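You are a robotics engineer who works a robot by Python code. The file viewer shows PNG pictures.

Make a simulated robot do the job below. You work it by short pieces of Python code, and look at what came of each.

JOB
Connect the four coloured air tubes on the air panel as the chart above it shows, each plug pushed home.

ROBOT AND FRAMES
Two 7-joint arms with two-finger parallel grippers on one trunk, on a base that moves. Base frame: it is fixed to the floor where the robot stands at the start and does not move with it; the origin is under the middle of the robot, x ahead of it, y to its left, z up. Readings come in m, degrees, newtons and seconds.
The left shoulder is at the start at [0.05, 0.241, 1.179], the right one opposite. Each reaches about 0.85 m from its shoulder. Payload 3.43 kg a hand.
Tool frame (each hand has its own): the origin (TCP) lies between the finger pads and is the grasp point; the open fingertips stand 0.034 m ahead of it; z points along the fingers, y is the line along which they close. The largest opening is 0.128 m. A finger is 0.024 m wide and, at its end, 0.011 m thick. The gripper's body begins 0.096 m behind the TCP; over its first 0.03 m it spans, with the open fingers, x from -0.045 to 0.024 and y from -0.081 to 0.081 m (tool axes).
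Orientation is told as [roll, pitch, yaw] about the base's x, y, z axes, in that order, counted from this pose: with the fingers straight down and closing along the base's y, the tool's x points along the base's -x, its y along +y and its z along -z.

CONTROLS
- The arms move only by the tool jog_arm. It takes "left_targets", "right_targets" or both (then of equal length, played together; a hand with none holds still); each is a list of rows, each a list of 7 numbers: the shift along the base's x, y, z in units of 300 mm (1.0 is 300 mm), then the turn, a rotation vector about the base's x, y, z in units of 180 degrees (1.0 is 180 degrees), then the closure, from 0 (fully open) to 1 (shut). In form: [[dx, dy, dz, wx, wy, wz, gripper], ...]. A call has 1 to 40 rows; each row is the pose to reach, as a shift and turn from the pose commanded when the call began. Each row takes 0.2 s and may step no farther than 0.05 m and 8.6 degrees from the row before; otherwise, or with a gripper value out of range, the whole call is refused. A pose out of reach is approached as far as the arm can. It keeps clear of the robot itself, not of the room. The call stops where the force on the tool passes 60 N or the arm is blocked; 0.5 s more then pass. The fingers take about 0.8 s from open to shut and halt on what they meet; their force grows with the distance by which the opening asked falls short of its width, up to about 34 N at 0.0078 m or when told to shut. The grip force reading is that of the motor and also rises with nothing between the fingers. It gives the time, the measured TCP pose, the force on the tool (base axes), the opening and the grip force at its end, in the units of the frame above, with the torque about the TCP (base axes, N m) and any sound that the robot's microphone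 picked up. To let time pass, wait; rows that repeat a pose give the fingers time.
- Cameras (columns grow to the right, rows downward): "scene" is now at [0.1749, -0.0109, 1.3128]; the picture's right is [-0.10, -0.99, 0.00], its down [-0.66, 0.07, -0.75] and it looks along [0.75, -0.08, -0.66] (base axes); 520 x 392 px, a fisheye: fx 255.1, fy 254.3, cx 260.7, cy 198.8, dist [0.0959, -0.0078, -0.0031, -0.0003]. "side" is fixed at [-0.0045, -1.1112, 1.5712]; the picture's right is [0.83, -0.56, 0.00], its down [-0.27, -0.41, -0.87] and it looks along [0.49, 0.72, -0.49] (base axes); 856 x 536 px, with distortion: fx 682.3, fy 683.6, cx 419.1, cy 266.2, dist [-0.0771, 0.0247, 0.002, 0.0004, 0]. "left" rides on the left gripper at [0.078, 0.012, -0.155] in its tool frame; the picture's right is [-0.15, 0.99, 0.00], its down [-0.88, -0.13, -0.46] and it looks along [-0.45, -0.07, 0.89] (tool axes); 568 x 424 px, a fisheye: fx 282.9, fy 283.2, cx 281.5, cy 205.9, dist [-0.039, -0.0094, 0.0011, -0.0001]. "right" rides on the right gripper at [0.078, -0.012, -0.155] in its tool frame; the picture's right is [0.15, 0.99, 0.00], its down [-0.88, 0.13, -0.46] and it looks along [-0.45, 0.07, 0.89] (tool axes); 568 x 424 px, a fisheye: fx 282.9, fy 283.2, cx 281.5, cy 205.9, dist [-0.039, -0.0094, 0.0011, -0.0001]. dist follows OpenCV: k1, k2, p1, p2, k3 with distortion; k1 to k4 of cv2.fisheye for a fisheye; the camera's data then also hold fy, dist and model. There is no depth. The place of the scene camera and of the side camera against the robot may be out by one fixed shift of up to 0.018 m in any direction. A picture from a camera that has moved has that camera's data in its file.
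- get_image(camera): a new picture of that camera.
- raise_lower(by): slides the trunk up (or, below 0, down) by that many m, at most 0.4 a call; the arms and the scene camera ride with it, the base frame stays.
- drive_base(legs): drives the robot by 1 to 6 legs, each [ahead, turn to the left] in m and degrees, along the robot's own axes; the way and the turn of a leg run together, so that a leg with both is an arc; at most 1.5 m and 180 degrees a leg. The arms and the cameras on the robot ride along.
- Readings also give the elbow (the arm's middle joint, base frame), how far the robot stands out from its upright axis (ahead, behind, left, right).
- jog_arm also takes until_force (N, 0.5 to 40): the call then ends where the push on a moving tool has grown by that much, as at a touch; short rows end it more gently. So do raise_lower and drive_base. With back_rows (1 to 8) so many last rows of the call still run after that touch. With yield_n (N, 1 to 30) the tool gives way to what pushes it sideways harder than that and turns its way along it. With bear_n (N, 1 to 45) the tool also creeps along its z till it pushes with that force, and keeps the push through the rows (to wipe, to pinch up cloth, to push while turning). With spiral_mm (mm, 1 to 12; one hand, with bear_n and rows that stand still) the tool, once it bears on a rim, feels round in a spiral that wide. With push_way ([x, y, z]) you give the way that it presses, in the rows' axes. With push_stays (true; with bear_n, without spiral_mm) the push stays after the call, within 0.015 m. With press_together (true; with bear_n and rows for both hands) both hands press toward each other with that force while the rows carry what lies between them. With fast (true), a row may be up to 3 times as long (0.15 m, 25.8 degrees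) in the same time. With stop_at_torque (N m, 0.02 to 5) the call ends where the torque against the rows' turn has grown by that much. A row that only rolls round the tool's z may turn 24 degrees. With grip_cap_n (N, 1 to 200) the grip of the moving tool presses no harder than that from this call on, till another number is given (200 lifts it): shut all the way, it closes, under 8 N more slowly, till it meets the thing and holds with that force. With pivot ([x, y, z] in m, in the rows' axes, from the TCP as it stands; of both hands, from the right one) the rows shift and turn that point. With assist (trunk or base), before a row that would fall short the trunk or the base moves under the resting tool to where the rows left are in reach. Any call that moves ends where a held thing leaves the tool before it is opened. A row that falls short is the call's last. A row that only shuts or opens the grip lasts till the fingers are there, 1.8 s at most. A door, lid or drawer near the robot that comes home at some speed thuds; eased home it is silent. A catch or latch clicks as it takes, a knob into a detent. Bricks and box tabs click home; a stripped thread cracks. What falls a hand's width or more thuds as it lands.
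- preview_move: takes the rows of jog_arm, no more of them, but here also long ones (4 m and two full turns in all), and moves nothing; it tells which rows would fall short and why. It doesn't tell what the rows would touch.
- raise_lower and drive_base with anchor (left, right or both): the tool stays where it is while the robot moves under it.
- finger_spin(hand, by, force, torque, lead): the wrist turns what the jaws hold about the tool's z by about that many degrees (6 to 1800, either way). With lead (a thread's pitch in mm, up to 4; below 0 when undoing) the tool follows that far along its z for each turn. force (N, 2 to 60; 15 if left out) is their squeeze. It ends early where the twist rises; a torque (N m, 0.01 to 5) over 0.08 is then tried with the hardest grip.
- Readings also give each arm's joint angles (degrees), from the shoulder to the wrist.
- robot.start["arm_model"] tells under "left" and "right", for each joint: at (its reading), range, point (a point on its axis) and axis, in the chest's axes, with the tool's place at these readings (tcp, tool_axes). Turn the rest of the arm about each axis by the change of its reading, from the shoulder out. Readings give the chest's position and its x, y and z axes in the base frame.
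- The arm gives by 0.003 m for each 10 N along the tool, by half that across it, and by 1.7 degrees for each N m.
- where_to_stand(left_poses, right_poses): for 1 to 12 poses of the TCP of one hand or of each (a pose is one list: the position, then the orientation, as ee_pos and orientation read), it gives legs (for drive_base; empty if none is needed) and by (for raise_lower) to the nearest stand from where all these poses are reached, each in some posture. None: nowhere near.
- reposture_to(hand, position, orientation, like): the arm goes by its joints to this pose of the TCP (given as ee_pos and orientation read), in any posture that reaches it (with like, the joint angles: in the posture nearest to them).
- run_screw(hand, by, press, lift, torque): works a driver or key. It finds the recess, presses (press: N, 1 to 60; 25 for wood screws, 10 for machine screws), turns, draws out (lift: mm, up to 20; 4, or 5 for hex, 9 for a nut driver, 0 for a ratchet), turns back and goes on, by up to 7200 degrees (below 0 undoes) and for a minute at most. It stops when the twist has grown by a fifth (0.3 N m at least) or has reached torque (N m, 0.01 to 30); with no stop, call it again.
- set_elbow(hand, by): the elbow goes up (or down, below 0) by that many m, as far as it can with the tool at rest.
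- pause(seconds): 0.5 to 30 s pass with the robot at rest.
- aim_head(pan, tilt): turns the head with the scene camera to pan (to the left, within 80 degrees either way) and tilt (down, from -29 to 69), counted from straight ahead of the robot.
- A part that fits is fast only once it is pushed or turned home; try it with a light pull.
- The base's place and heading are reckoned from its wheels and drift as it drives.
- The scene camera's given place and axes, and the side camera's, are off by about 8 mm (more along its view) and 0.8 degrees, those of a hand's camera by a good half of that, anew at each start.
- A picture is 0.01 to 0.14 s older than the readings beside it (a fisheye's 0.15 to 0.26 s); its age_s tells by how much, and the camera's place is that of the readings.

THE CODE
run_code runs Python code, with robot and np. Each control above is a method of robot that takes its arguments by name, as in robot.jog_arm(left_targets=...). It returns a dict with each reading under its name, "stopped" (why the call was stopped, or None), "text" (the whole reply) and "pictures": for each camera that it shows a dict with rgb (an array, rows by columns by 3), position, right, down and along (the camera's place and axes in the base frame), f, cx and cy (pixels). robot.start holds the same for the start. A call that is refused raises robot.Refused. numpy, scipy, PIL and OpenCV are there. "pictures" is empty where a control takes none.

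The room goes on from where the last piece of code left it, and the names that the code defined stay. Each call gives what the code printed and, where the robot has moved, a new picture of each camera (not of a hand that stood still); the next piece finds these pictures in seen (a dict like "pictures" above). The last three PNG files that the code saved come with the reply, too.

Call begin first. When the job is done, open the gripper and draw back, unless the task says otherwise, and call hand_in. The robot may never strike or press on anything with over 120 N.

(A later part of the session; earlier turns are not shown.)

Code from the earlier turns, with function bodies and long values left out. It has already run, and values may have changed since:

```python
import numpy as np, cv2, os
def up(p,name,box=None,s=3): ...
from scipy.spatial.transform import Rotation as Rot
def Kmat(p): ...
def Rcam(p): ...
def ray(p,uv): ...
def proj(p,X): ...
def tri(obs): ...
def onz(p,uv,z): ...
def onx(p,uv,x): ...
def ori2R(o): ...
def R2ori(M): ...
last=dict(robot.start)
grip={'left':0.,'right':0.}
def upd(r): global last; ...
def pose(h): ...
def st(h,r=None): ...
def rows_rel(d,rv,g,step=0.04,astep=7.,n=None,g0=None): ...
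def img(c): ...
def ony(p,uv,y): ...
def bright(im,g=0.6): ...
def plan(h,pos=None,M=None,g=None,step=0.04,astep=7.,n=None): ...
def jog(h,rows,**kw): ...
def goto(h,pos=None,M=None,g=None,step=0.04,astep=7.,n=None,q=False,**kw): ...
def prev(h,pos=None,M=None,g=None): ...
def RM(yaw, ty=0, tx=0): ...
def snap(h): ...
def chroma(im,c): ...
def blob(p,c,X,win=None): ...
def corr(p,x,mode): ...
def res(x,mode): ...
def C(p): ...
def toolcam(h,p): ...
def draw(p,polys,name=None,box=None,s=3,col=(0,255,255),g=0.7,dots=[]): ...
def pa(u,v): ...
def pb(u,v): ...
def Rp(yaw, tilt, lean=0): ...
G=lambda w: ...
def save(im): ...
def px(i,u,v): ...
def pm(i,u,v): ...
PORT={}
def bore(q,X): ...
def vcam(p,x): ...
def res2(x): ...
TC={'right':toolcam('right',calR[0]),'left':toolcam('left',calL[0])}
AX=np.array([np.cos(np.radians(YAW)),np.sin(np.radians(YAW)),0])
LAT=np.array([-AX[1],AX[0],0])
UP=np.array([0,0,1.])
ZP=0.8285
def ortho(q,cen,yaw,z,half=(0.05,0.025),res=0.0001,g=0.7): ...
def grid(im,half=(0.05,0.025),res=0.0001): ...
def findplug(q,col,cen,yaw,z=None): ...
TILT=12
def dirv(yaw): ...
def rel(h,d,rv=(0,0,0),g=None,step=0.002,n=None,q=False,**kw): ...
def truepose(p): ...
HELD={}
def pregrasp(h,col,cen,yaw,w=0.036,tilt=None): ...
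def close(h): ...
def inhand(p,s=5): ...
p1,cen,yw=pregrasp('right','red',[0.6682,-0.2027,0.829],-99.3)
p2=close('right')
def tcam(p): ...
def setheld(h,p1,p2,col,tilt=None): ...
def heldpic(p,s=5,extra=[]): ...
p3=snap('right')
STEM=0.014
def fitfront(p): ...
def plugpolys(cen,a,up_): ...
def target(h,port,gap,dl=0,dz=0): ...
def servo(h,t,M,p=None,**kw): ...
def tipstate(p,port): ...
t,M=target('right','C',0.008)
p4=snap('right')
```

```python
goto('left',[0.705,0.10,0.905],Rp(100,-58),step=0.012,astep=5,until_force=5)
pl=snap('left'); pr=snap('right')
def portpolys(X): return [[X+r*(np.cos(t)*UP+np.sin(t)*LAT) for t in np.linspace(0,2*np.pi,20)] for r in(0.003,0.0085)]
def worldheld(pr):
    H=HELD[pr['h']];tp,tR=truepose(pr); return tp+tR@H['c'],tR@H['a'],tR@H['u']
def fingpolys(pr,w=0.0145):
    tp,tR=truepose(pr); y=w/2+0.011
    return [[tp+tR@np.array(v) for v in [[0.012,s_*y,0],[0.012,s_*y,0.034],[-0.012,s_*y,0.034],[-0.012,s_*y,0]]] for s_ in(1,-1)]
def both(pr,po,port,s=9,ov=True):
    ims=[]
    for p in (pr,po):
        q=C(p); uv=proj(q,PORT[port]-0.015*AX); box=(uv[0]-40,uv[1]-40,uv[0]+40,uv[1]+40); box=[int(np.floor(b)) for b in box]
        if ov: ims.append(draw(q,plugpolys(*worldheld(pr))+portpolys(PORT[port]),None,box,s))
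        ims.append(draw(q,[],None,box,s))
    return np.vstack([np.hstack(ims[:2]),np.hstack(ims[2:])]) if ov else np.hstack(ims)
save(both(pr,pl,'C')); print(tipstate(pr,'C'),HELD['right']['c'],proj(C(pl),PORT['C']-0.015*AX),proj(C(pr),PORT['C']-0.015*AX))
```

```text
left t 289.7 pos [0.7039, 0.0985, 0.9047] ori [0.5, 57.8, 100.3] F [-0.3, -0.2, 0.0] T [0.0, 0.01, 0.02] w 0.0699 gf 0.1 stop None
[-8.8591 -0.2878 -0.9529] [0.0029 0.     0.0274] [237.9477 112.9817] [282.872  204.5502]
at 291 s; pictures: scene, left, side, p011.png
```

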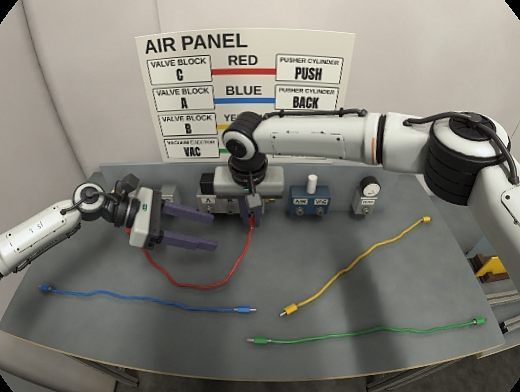

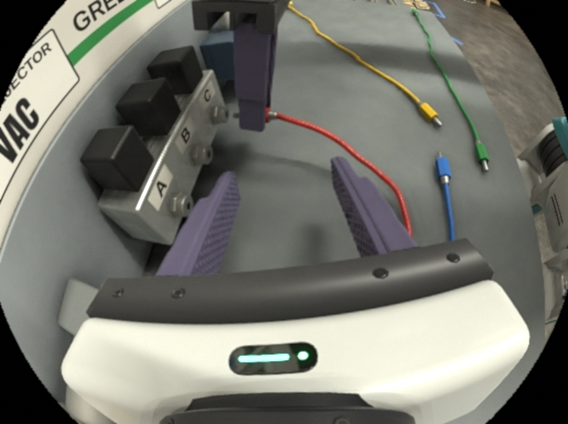

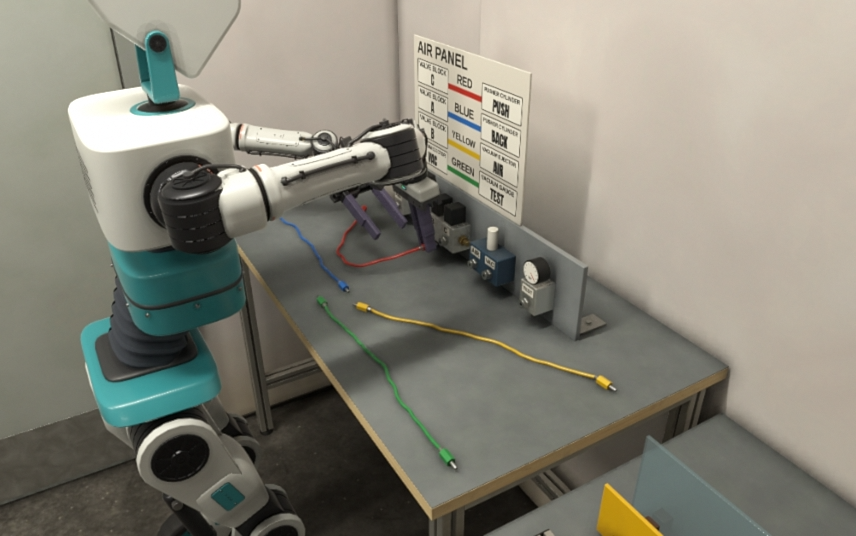

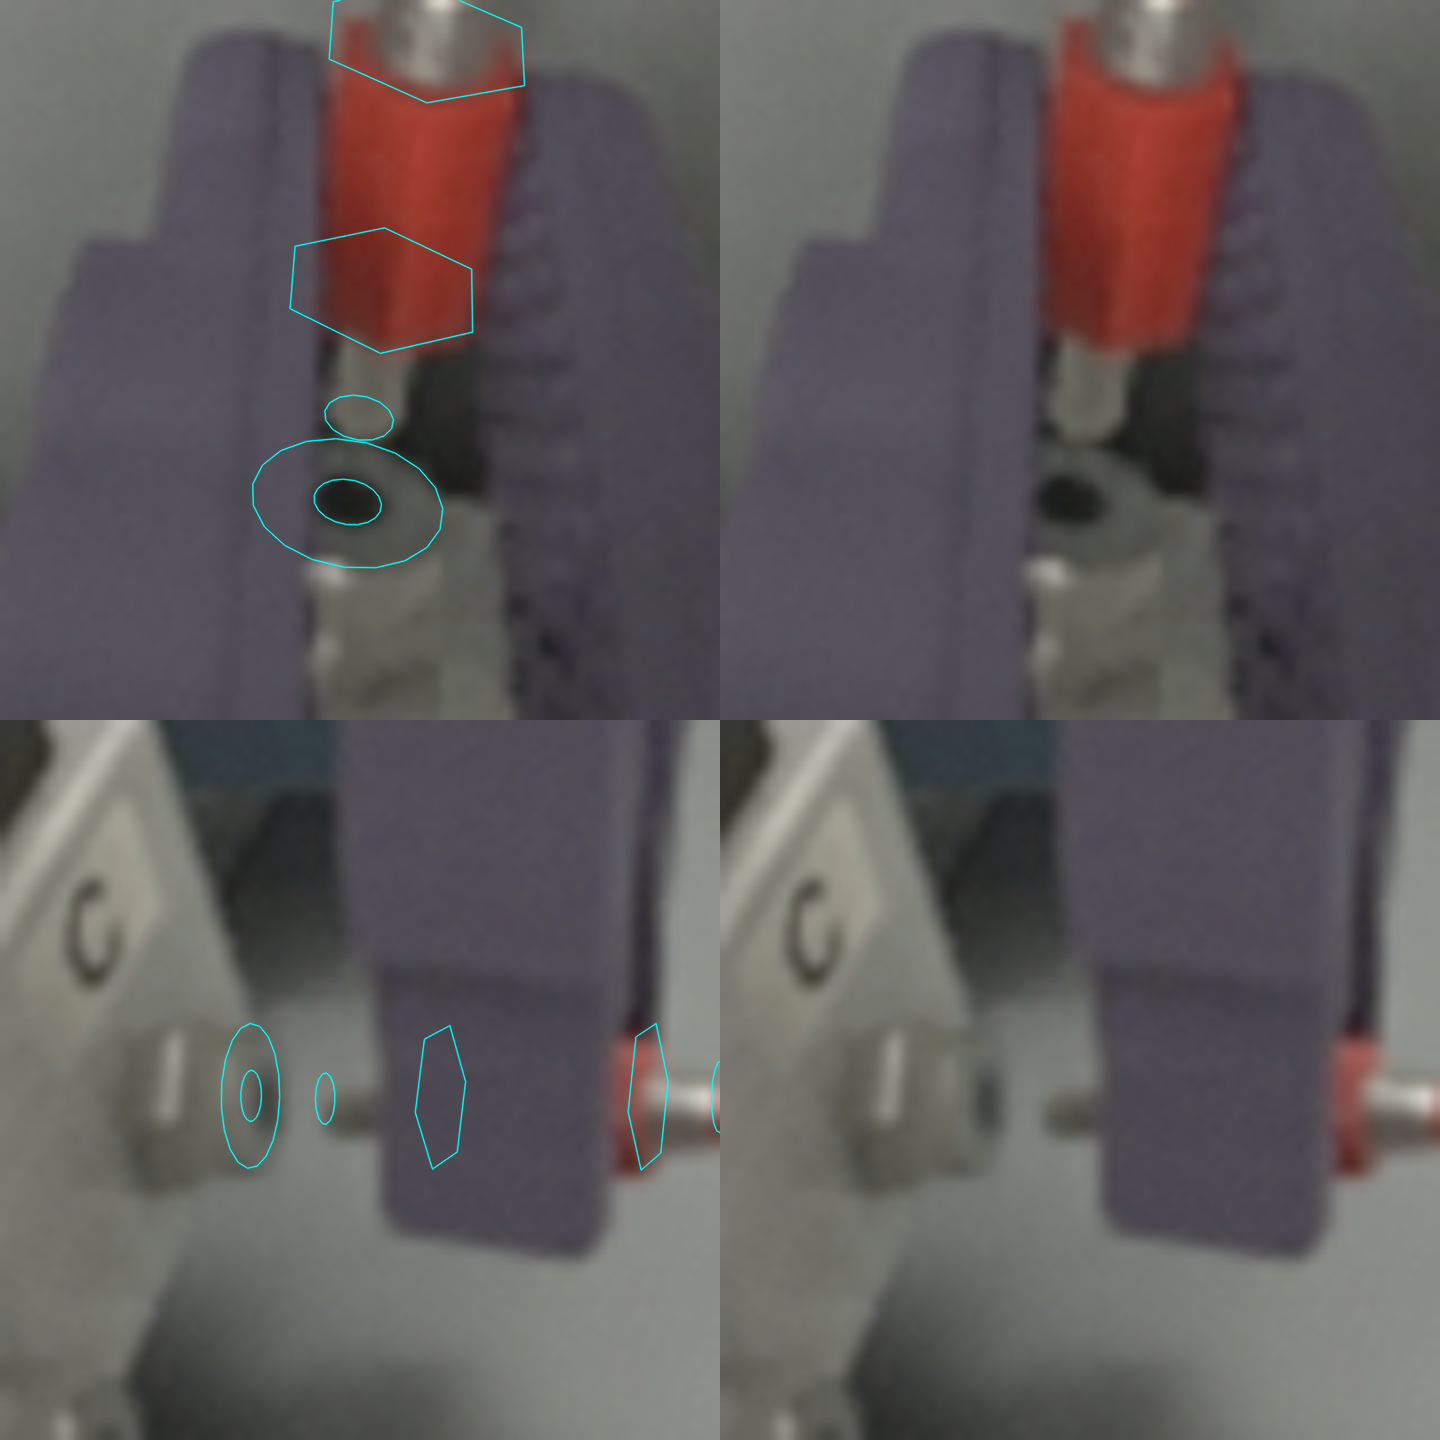

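```python
HELD['right']['c'][1]=0.00065
d=tipstate(pr,'C')/1000
rel('right',(-0.003-d[0])*AX-d[1]*LAT-d[2]*UP,step=0.002)
pr=snap('right'); print(tipstate(pr,'C')); pl=snap('left')
save(both(pr,pl,'C',s=7))
```

```text
right t 291.6 pos [0.7481, -0.0179, 0.9023] ori [-0.4, -11.7, -4.1] F [-0.3, 0.4, -1.8] T [0.0, -0.01, -0.02] w 0.0145 gf 30.5 stop None
[-2.6243  0.0617 -1.3176]
at 293 s; pictures: scene, right, side, p012.png
```

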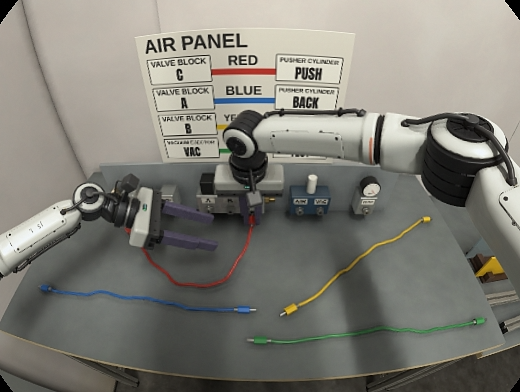

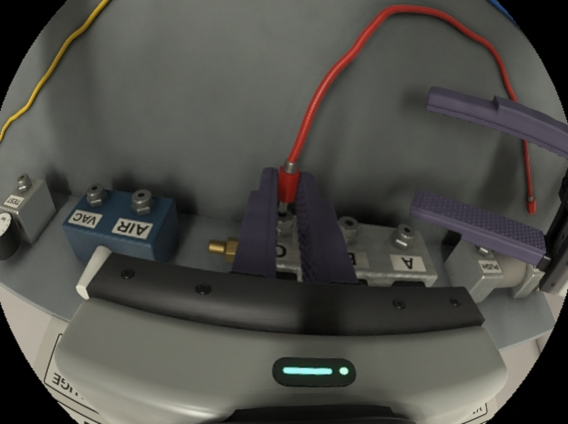

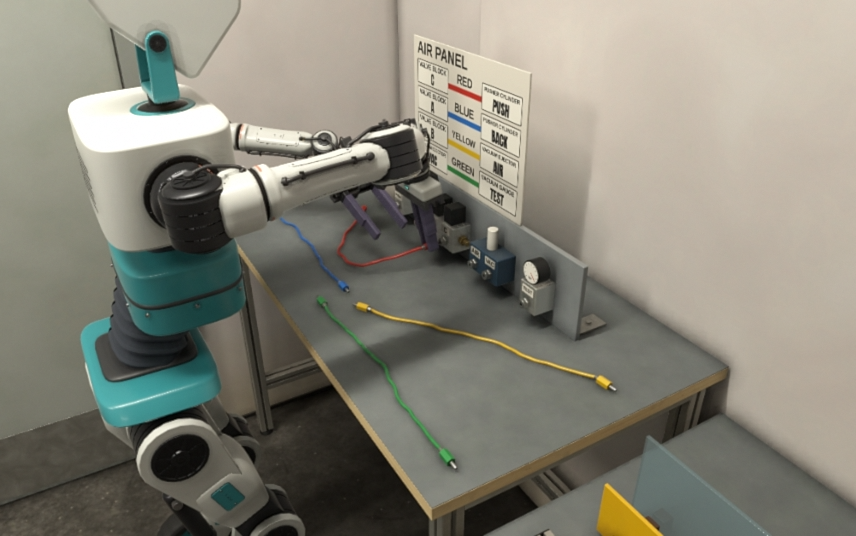

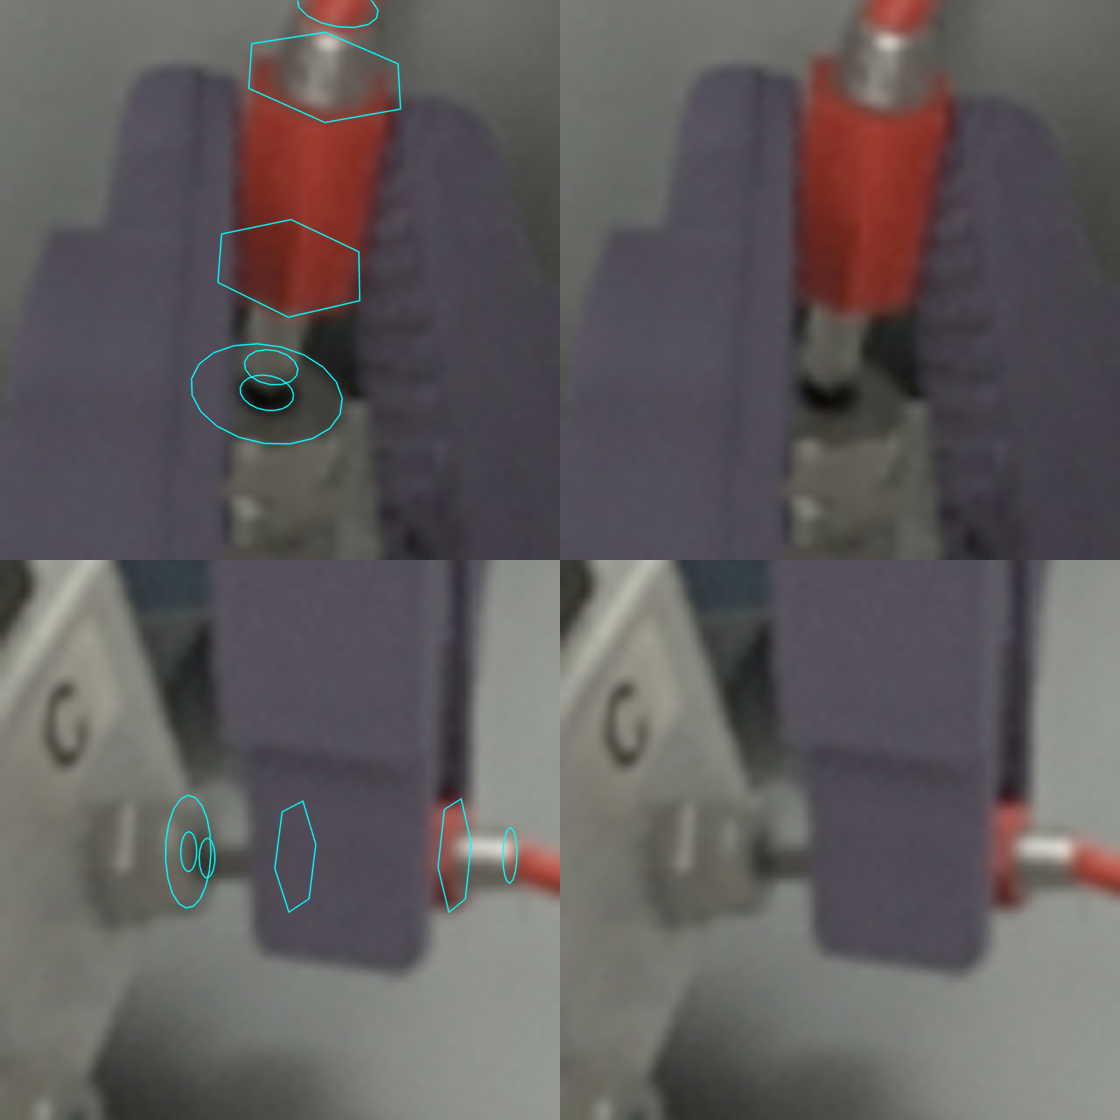

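```python
def fr(h): 
    F=np.array(last[h+'_ft_force']); return np.array([F@AX,F@LAT,F[2]]).round(1)
def tipnow(h,port):
    H=HELD[h];tp,tR=pose(h); d=tp+tR@(H['c']+(0.012+STEM)*H['a'])-PORT[port]
    return (np.array([d@AX,d@LAT,d[2]])*1000).round(1)
def snd(r): return [l for l in r['text'].split('\n') if any(k in l.lower() for k in('sound','click','heard','thud','microph'))]
def stepin(h,port,d,**kw):
    rows=rows_rel(d,[0,0,0],grip[h],step=0.001); rows+= [rows[-1]]*2
    r=jog(h,rows,**kw); print(tipnow(h,port),'F',fr(h),'T',last[h+'_wrist_torque'],'w',last[h+'_gripper_width'],snd(r),r['stopped']); return r
r=stepin('right','C',0.002*AX+0.0005*UP)
for i in range(5):
    r=stepin('right','C',0.002*AX)
    if np.linalg.norm(fr('right'))>6: break
pr=snap('right'); pl=snap('left'); save(both(pr,pl,'C',s=7))
```

```text
[-0.6  0.3  1.3] F [ 0.2 -0.1  0.3] T [0.01, 0.0, 0.0] w 0.0145 [] None
[ 0.4 -0.1  0.5] F [-2. -1.  2.] T [-0.05, 0.01, -0.04] w 0.0145 [] None
[ 2.  -0.5  1.1] F [-2.3 -1.6  2.9] T [-0.07, -0.01, -0.03] w 0.0145 [] None
[2.4 1.3 0.7] F [-4.4 -1.2  2.2] T [-0.05, 0.0, -0.05] w 0.0145 [] None
[6.2 1.6 0.1] F [-3.1 -2.5  2.5] T [-0.05, 0.02, -0.05] w 0.0145 [] None
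[ 6.6 -0.6  0.6] F [-6.2 -1.7  3.2] T [-0.04, 0.05, -0.05] w 0.0145 [] None
at 300 s; pictures: scene, right, side, p013.png
```

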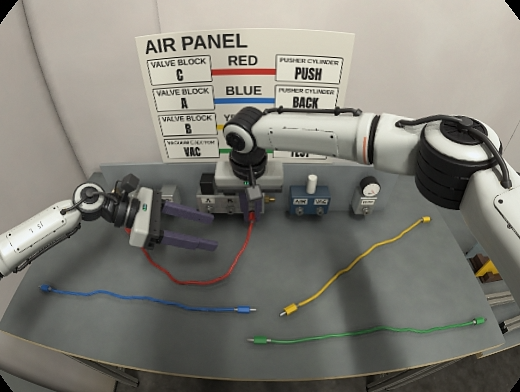

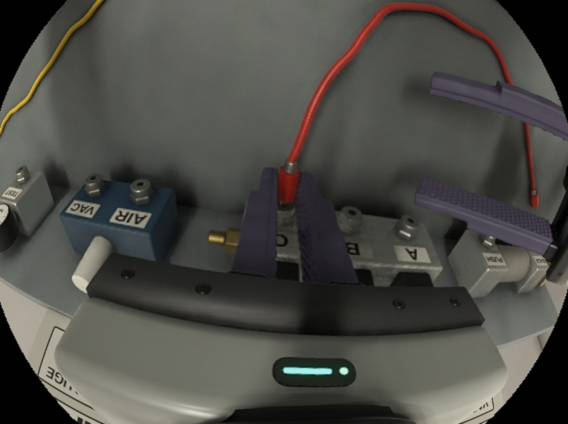

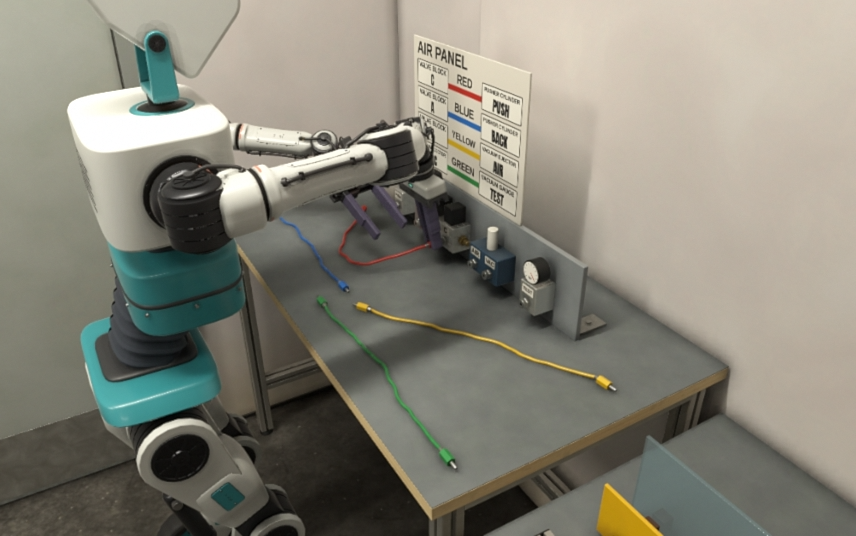

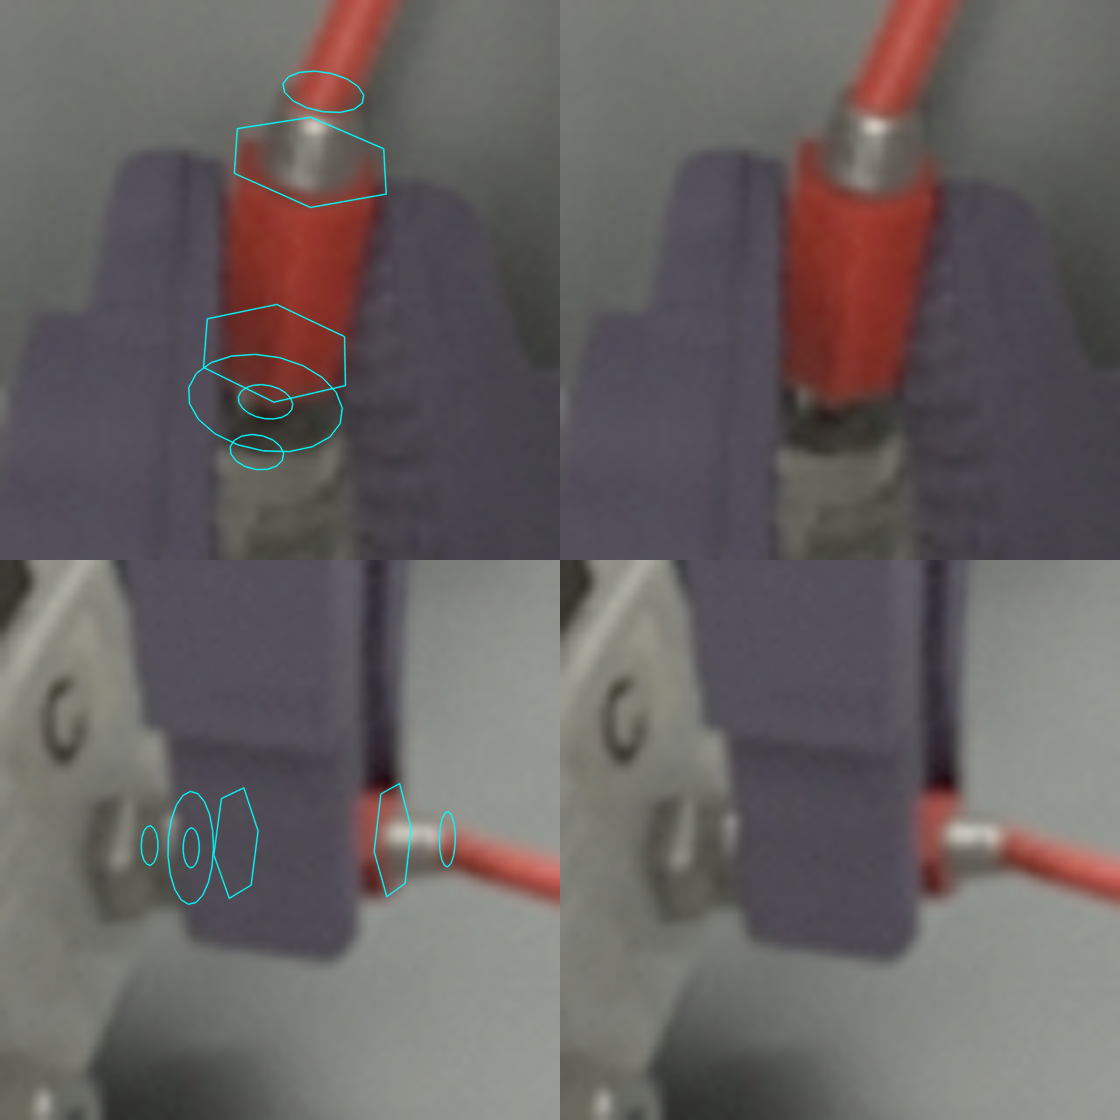

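```python
r=stepin('right','C',0.001*AX+0.0007*UP-0.0003*LAT)
for i in range(6):
    r=stepin('right','C',0.0015*AX)
    if np.linalg.norm(fr('right'))>20 or snd(r): break
print(r['text'])
pr=snap('right'); pl=snap('left'); save(both(pr,pl,'C',s=7))
```

```text
[ 6.8 -0.6  0.6] F [-5.3 -0.6  2.9] T [-0.04, 0.03, -0.03] w 0.0145 [] None
[6.7 0.7 1.1] F [-7.1 -1.8  3.3] T [-0.04, 0.08, -0.01] w 0.0145 [] None
[ 7.2 -1.   1. ] F [-8.4 -1.2  1.3] T [0.0, 0.21, -0.02] w 0.0145 [] None
[ 7.8 -1.1  1.1] F [-10.7  -2.3   3.3] T [-0.07, 0.14, -0.07] w 0.0145 [] None
[11.   1.4  0.3] F [-12.6  -2.5   4.4] T [-0.08, 0.25, -0.12] w 0.0145 [] None
[11.1  1.4  0.2] F [-14.5  -4.8   3.2] T [-0.04, 0.28, -0.18] w 0.0145 [] None
[11.2  1.4  0.2] F [-19.1  -5.5   5. ] T [-0.09, 0.37, -0.2] w 0.0145 [] None
t: 305.9
left_ee_pos: [0.703, 0.0981, 0.9049]
left_orientation: [0.1, 57.9, 100.1]
left_ft_force: [0.5, 0.9, -0.4]
left_mean force: [-0.26, -0.08, 0.09]
left_wrist_torque: [0.0, -0.01, -0.04]
left_gripper_width: 0.0699
left_grip_force: 0.1
left_joint angles: [53.4, 52.0, -66.4, 89.1, -59.8, 47.6, -66.8]
left_elbow: [0.4201, 0.4588, 1.0718]
right_ee_pos: [0.7627, -0.0171, 0.904]
right_orientation: [-0.7, -10.4, -4.2]
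right_ft_force: [-19.5, -4.1, 5.0]
right_mean force: [-19.33, -3.56, 4.85]
right_wrist_torque: [-0.09, 0.37, -0.2]
right_gripper_width: 0.0145
right_grip_force: 30.2
right_joint angles: [92.3, -2.8, -106.7, 53.3, 92.8, -73.0, 57.8]
right_elbow: [0.5205, -0.2311, 1.1941]
right joints allow a turn about the tool's z of: [110.0, -230.0]
trunk travel left (down, up): [-0.359, 0.042]
robot x, y, heading: [0.1723, -0.0034, -3.3]
stands out: [0.613, 0.28, 0.544, 0.295]
chest position: [0.1733, -0.0015, 1.1864]
chest axes: [[0.9984, -0.0571, 0.0023], [0.0571, 0.9984, 0.0005], [-0.0023, -0.0004, 1.0]]
head pan, tilt: [0.1, 42.1]
at 307 s; pictures: scene, right, side, p014.png
```

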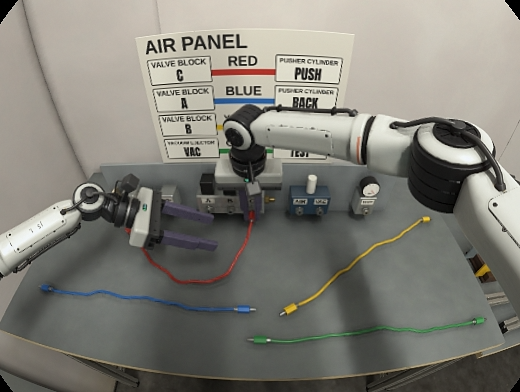

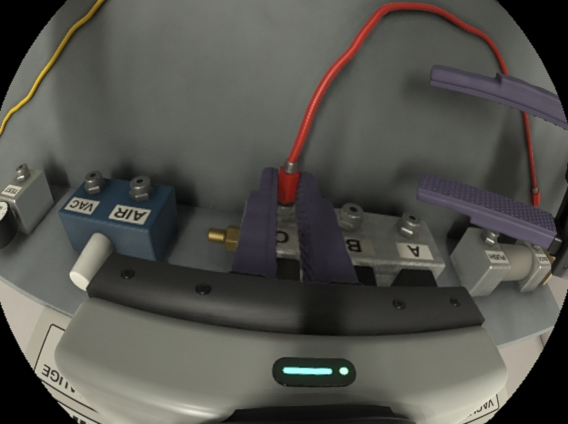

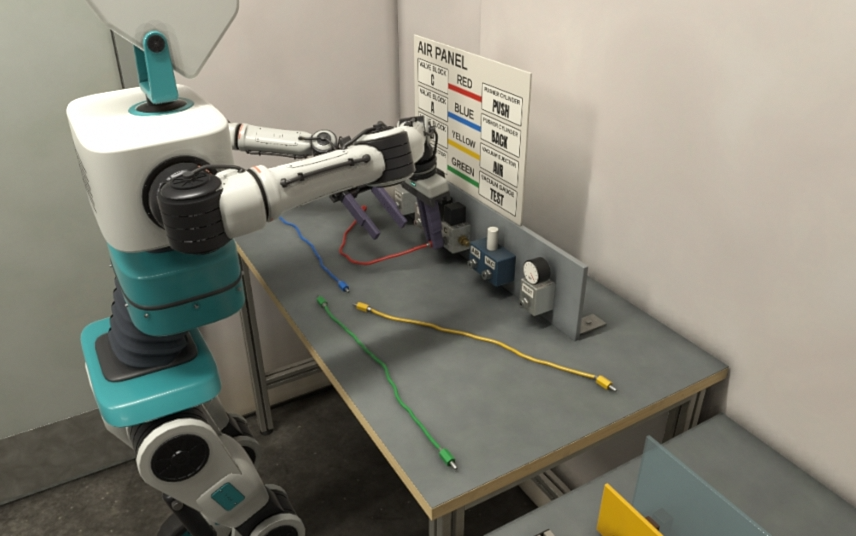

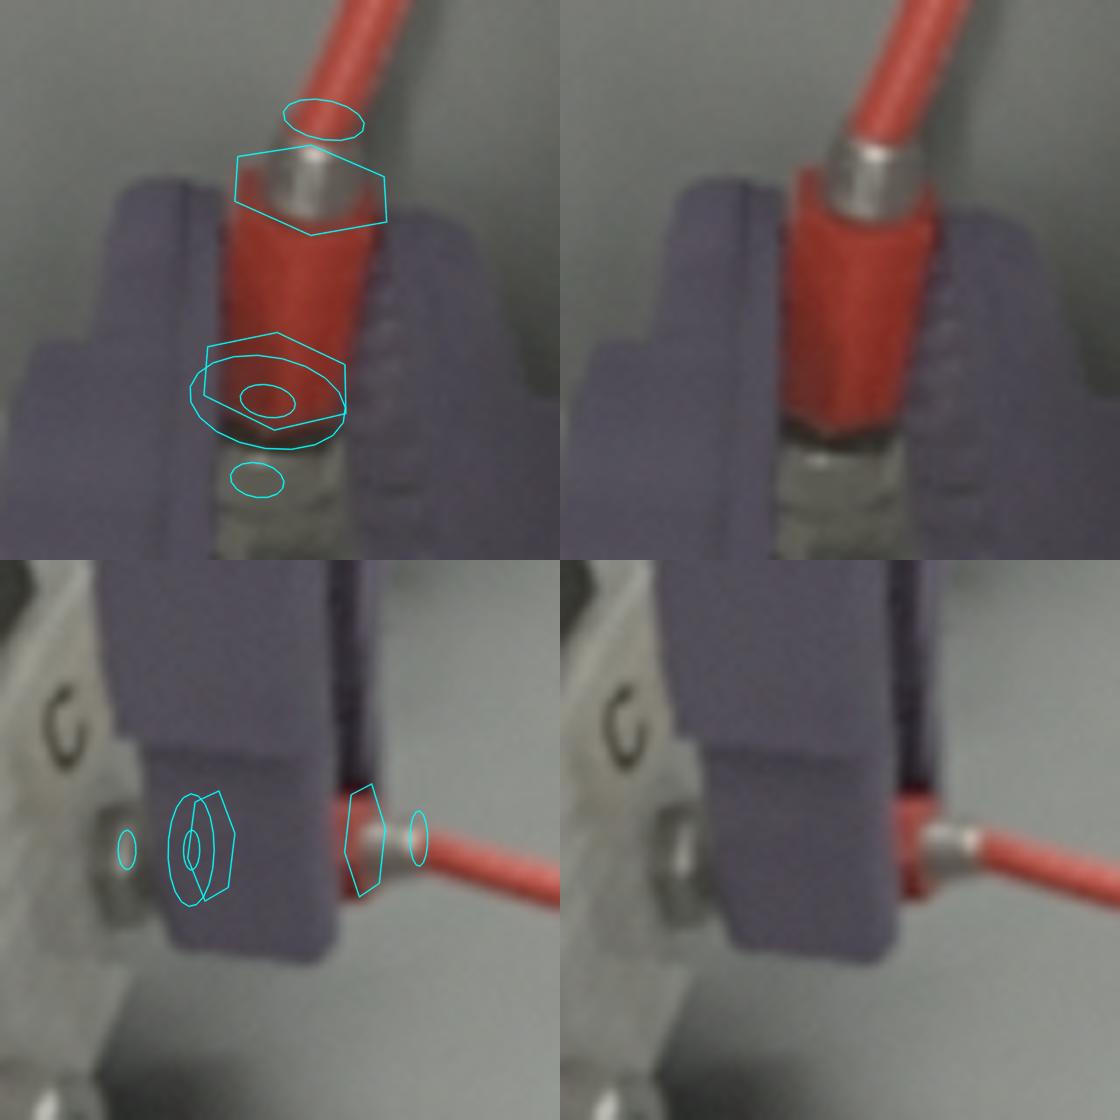

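```python
for i in range(4):
    f=fr('right')
    if abs(f[0])<3: break
    r=stepin('right','C',max(-0.004,f[0]/4000)*AX+f[1]/8000*LAT+f[2]/8000*UP)
pa_=snap('right')
r=jog('right',[[0,0,0,0,0,0,g] for g in (G(0.012),G(0.016),G(0.020),G(0.020),G(0.020))]); st('right',r)
pb_=snap('right')
r=stepin('right','C',-0.0065*AX)
pr=snap('right'); pl=snap('left')
save(np.vstack([both(pa_,pb_,'C',s=7,ov=False),both(pr,pl,'C',s=7,ov=False)]))
```

```text
[11.2  1.4  0.3] F [-10.1  -0.2   2.4] T [-0.05, 0.32, -0.15] w 0.0144 [] None
[11.1  1.4  0.3] F [-5.3  1.1  0.7] T [-0.04, 0.16, -0.1] w 0.0144 [] None
[11.   1.4  0.4] F [-4.3 -0.1  1.7] T [-0.06, 0.13, -0.12] w 0.0145 [] None
[11.   1.3  0.3] F [-2.6  1.3  0.3] T [0.0, 0.12, -0.08] w 0.0144 [] None
right t 313.4 pos [0.7616, -0.0191, 0.9046] ori [-0.4, -12.0, -4.2] F [-0.2, 0.4, 0.0] T [-0.05, 0.0, 0.01] w 0.0197 gf 0.1 stop None
[ 5.  -0.7  2. ] F [-0.2 -0.2 -0.3] T [0.03, -0.04, 0.02] w 0.0197 [] None
at 317 s; pictures: scene, right, side, p015.png
```

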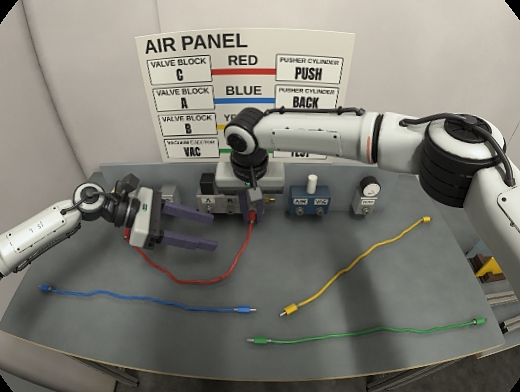

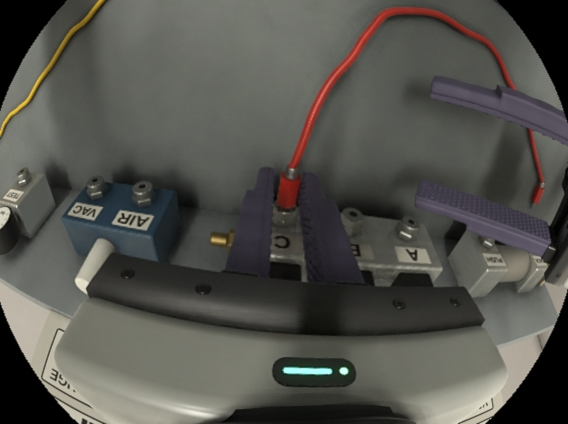

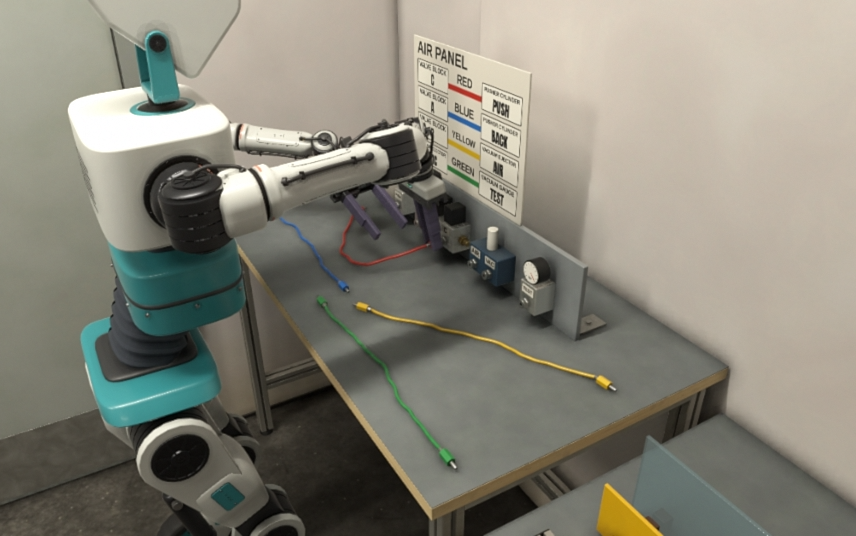

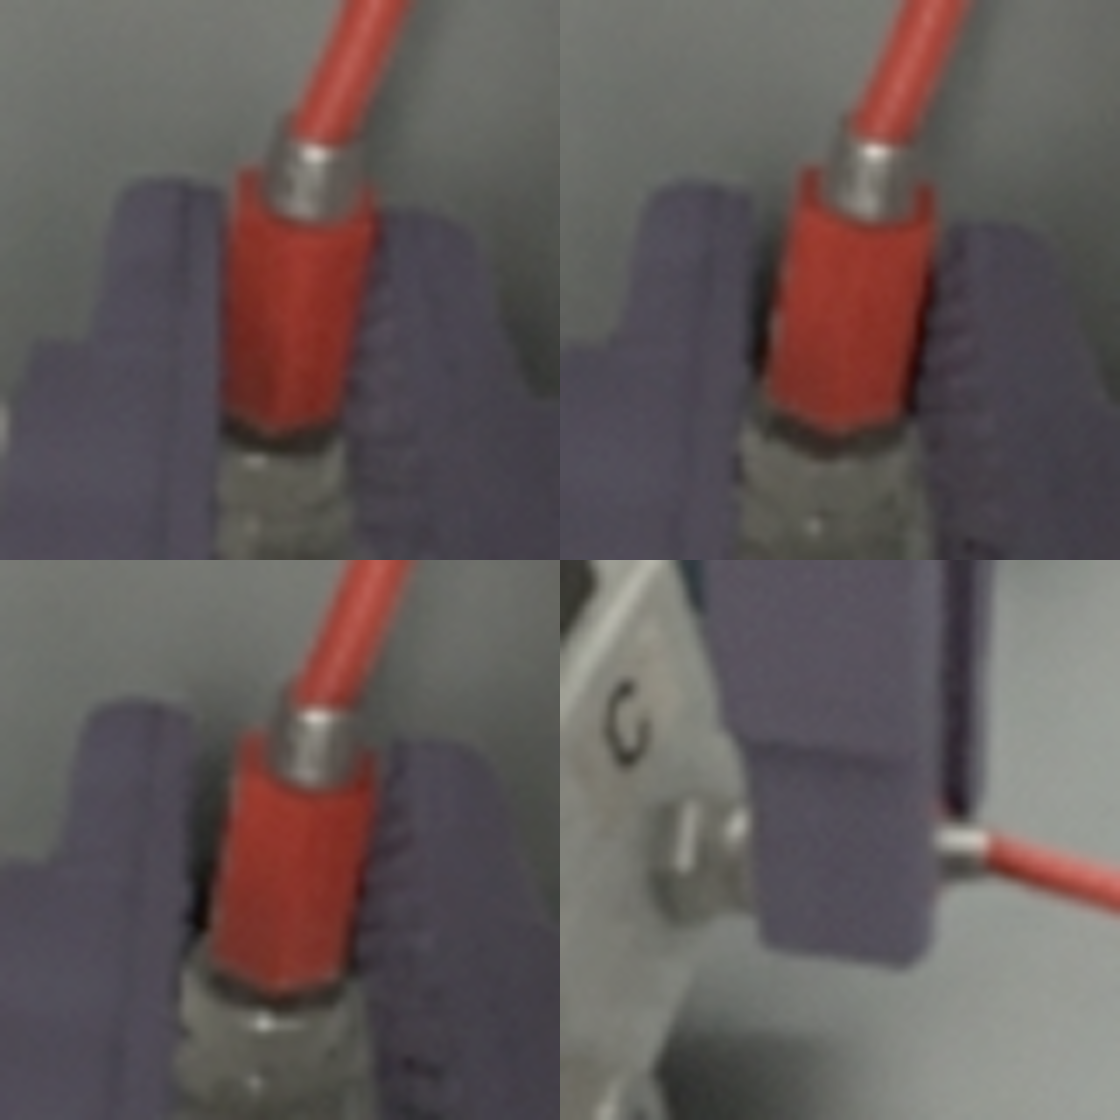

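```python
r=stepin('right','C',-0.001*AX+0.0008*LAT-0.003*UP)
r=jog('right',[[0,0,0,0,0,0,g] for g in (G(0.016),G(0.012),1,1,1,1)]); st('right',r); print(fr('right'))
for i in range(10):
    f=fr('right')
    r=stepin('right','C',0.002*AX+f[1]/10000*LAT+f[2]/10000*UP)
    if np.linalg.norm(fr('right'))>28 or snd(r): break
pr=snap('right'); pl=snap('left'); save(both(pr,pl,'C',s=7,ov=False))
```

```text
[ 4. -0. -2.] F [-0.3  0.4 -0.3] T [0.03, 0.01, -0.02] w 0.0197 [] None
right t 319.7 pos [0.7546, -0.0179, 0.901] ori [-0.4, -12.0, -4.2] F [0.0, 0.4, 0.3] T [0.0, -0.01, 0.02] w 0.0145 gf 32.3 stop None
[-0.   0.4  0.3]
[ 3.8  0.3 -2. ] F [-3.5 -1.4 -0.1] T [-0.01, 0.08, -0.07] w 0.0144 [] None
[ 3.8  0.3 -2. ] F [-7.7 -2.4 -0.2] T [-0.02, 0.22, -0.06] w 0.0144 [] None
[ 4.7 -0.4 -3.9] F [-9.5 -2.  -0.2] T [-0.03, 0.26, -0.09] w 0.0144 [] None
[ 5.3  0.2 -1.9] F [-9.5 -2.9  1.1] T [-0.03, 0.18, -0.08] w 0.0144 ['heard: snap'] None
at 325 s; pictures: scene, right, side, p016.png
```

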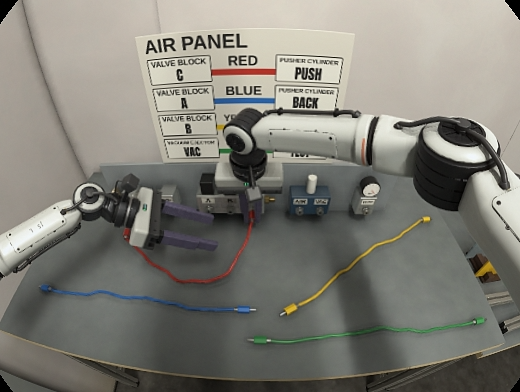

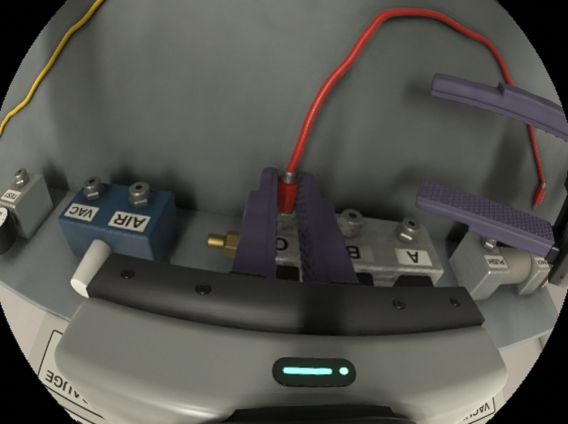

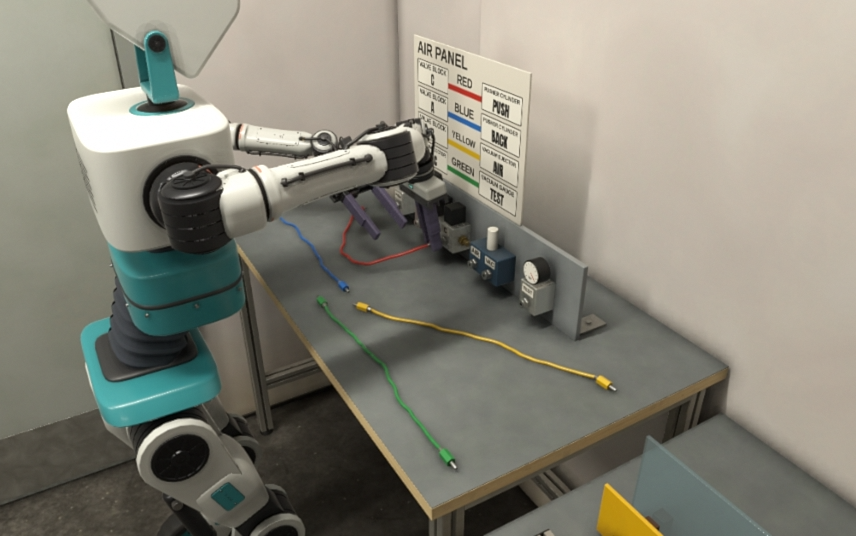

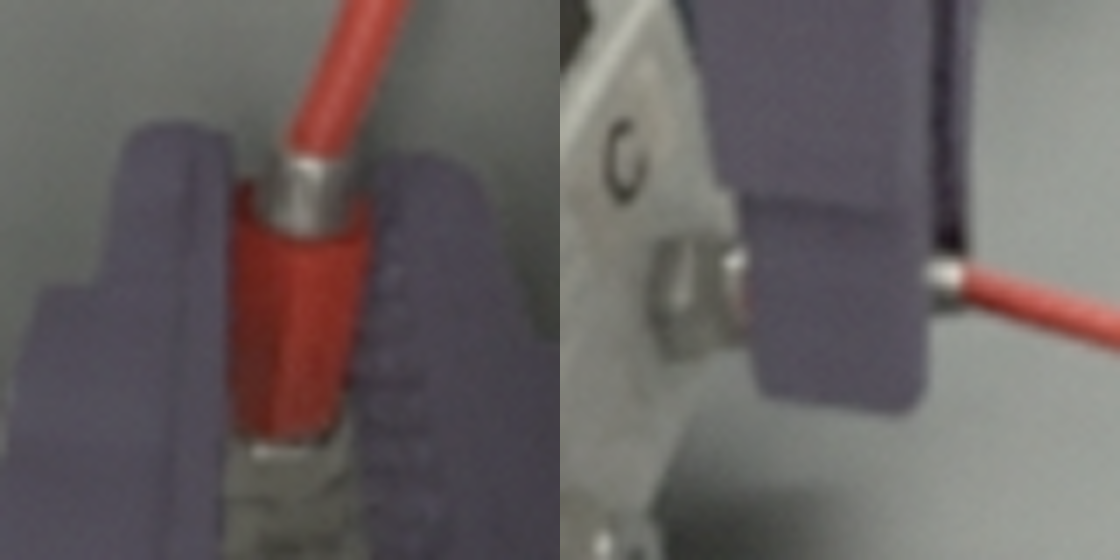

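```python
def seat_test(h,port,fmax=19,pull=5):
    for i in range(6):
        f=fr(h)
        if -f[0]>fmax: break
        r=stepin(h,port,0.0018*AX+f[1]/12000*LAT+f[2]/12000*UP)
    pa=snap(h)
    for i in range(10):
        f=fr(h)
        if f[0]>pull: break
        r=stepin(h,port,max(-0.004,min(-0.0015,(f[0]-pull)/4000))*AX+f[1]/12000*LAT+f[2]/12000*UP)
        if i>=7: break
    pb=snap(h); ok=fr(h)[0]>pull-1.5
    for i in range(4):
        f=fr(h)
        if f[0]<0.5: break
        r=stepin(h,port,min(0.003,max(0.001,f[0]/2500))*AX+f[1]/12000*LAT+f[2]/12000*UP)
    return ok,pa,pb
def release(h):
    r=jog(h,[[0,0,0,0,0,0,g] for g in (G(0.012),G(0.018),G(0.026),G(0.028),G(0.028))]); 
    p=snap(h)
    r=rel(h,-0.004*AX+0.03*UP,step=0.006,q=True)
    r=rel(h,-0.025*AX+0.04*UP,step=0.015)
    return p
ok,pa_,pb_=seat_test('right','C'); print(ok)
if ok:
    pc_=release('right'); pl=snap('left')
    save(np.vstack([both(pa_,pb_,'C',s=7,ov=False),both(pc_,pl,'C',s=7,ov=False)]))
```

```text
[ 7.3  0.6 -2. ] F [-11.9  -2.3   0.1] T [-0.07, 0.27, -0.14] w 0.0144 [] None
[ 7.2  0.6 -2.1] F [-14.3  -0.9   1. ] T [-0.02, 0.28, -0.09] w 0.0144 [] None
[ 7.3  0.6 -2.1] F [-20.1  -4.1   2.7] T [-0.08, 0.32, -0.18] w 0.0144 [] None
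[ 7.4  0.6 -2. ] F [-11.7  -0.8   0.3] T [-0.02, 0.22, -0.04] w 0.0144 [] None
[ 7.4  0.5 -2. ] F [-4.1 -0.7 -0.3] T [0.01, 0.11, -0.01] w 0.0144 [] None
[ 7.3  0.6 -2.1] F [ 2.2  2.5 -0.6] T [0.05, 0.07, 0.07] w 0.0144 [] None
[ 7.1  0.8 -0.9] F [ 4.   3.2 -0.7] T [0.09, -0.02, 0.1] w 0.0144 [] None
[ 7.1  0.7 -0.9] F [ 7.2  2.7 -2.1] T [0.05, -0.05, 0.04] w 0.0144 [] None
[ 7.1  0.8 -0.9] F [1.7 0.4 0. ] T [0.06, -0.01, 0.03] w 0.0144 [] None
[ 7.2  0.7 -0.8] F [2.6 1.1 0.3] T [0.05, 0.02, 0.05] w 0.0144 [] None
[ 7.2  0.7 -0.8] F [ 0.6  0.3 -2.4] T [0.04, 0.1, 0.0] w 0.0144 [] None
[ 7.1  0.7 -0.9] F [-2.8 -0.3 -3.6] T [-0.01, 0.19, -0.02] w 0.0144 [] None
True
right t 344.0 pos [0.7304, -0.0161, 0.9715] ori [-0.4, -11.9, -4.3] F [0.5, 0.5, 0.1] T [-0.01, -0.03, -0.03] w 0.0276 gf 0.1 stop None
at 345 s; pictures: scene, right, side, p017.png
```

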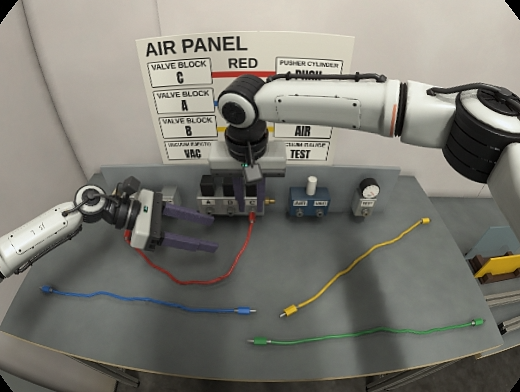

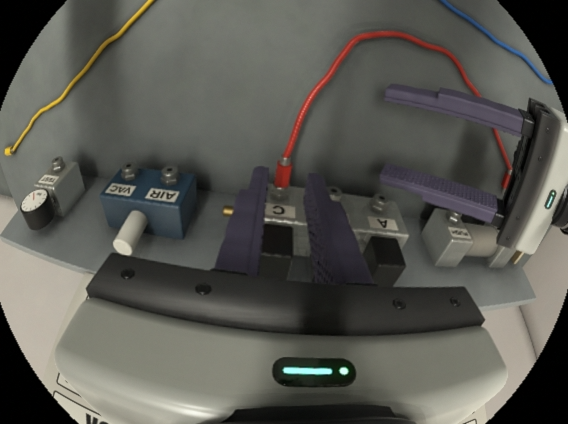

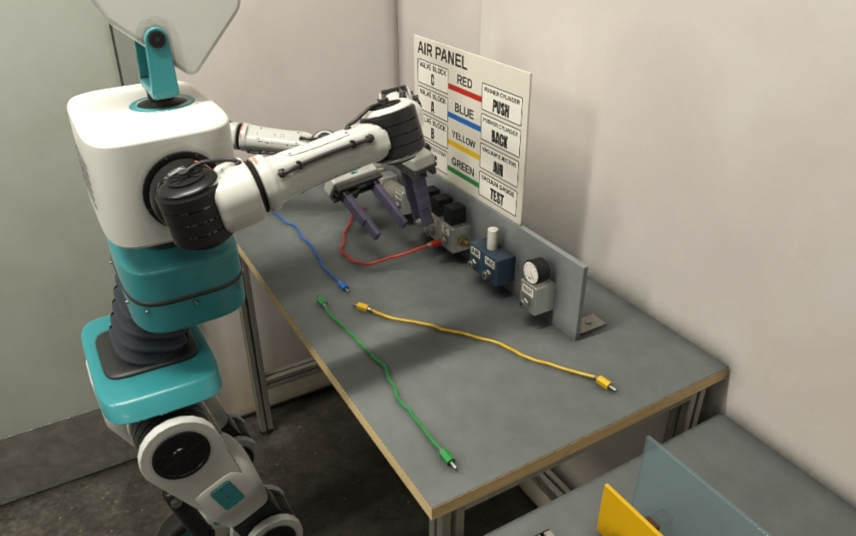

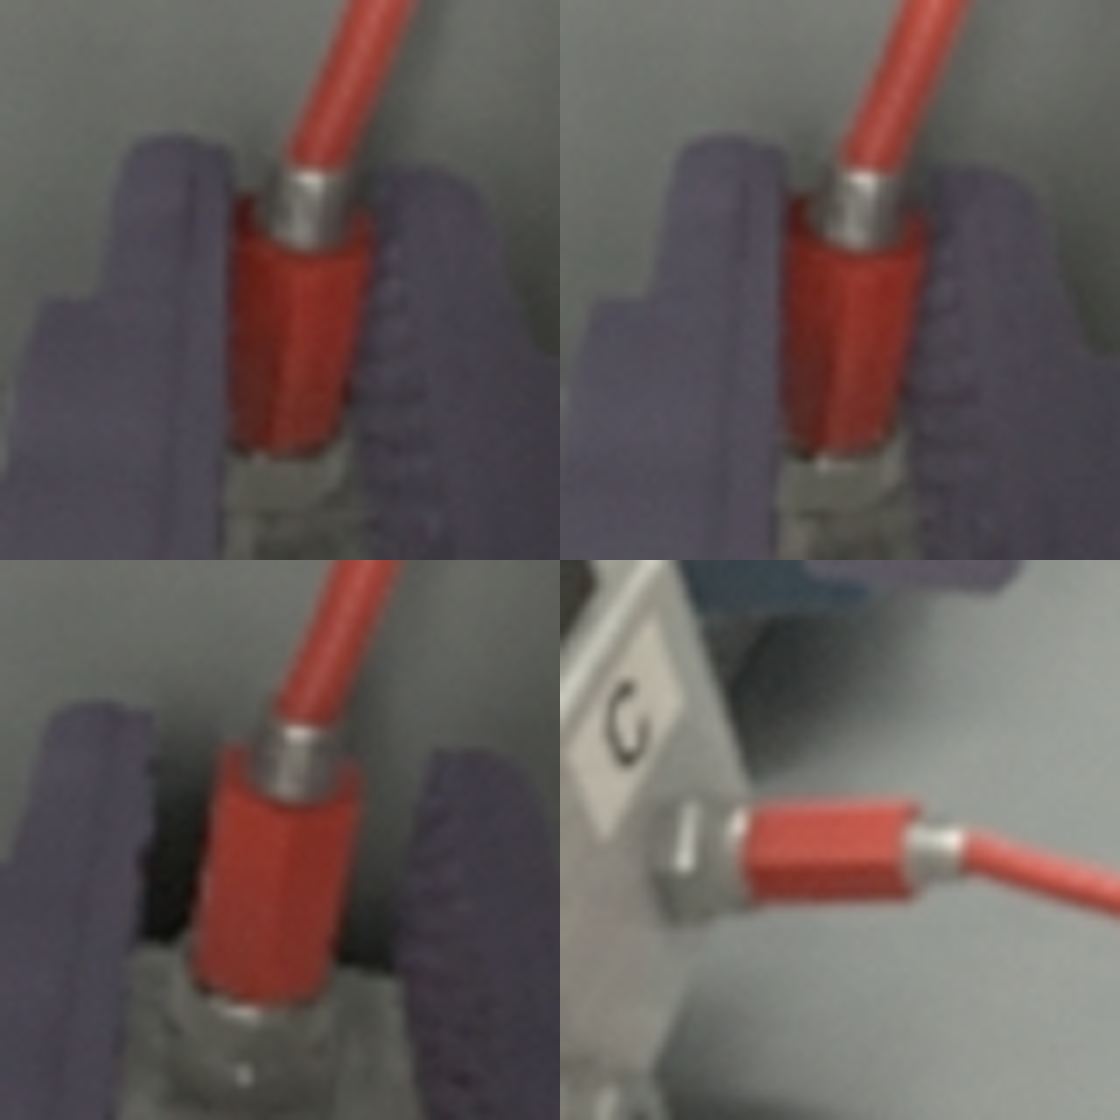

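```python
goto('right',[0.62,-0.22,1.02],Rp(-4,15),step=0.03)
goto('left',[0.68,0.17,1.0],Rp(80,-20),step=0.02,astep=6,q=True)
goto('left',[0.70,0.27,0.97],Rp(30,8),g=G(0.08),step=0.02,astep=6); print(last['left_joint angles'],last['left_elbow'])
p=snap('left'); q=C(p); f=findplug(q,'red',[0.765,0.305],30); print(f)
if f: save(grid(ortho(q,f[0],f[1],ZP)[0]))
```

```text
right t 346.7 pos [0.6177, -0.2206, 1.0209] ori [0.2, -15.0, -3.8] F [0.5, 0.2, 0.1] T [0.0, -0.02, 0.0] w 0.0276 gf 0.1 stop None
left t 351.2 pos [0.6993, 0.2702, 0.9724] ori [0.3, -7.8, 29.6] F [-0.2, -1.1, 0.0] T [0.01, 0.01, -0.02] w 0.0801 gf 0.1 stop None
[86.5, 52.9, -83.2, 97.1, -99.4, 92.8, -103.5] [0.4529, 0.4578, 1.1856]
(array([0.7679, 0.3243, 0.8295]), np.float64(9.987353415326213), array([0.0251, 0.0158]))
at 352 s; pictures: scene, right, left, side, p018.png
```

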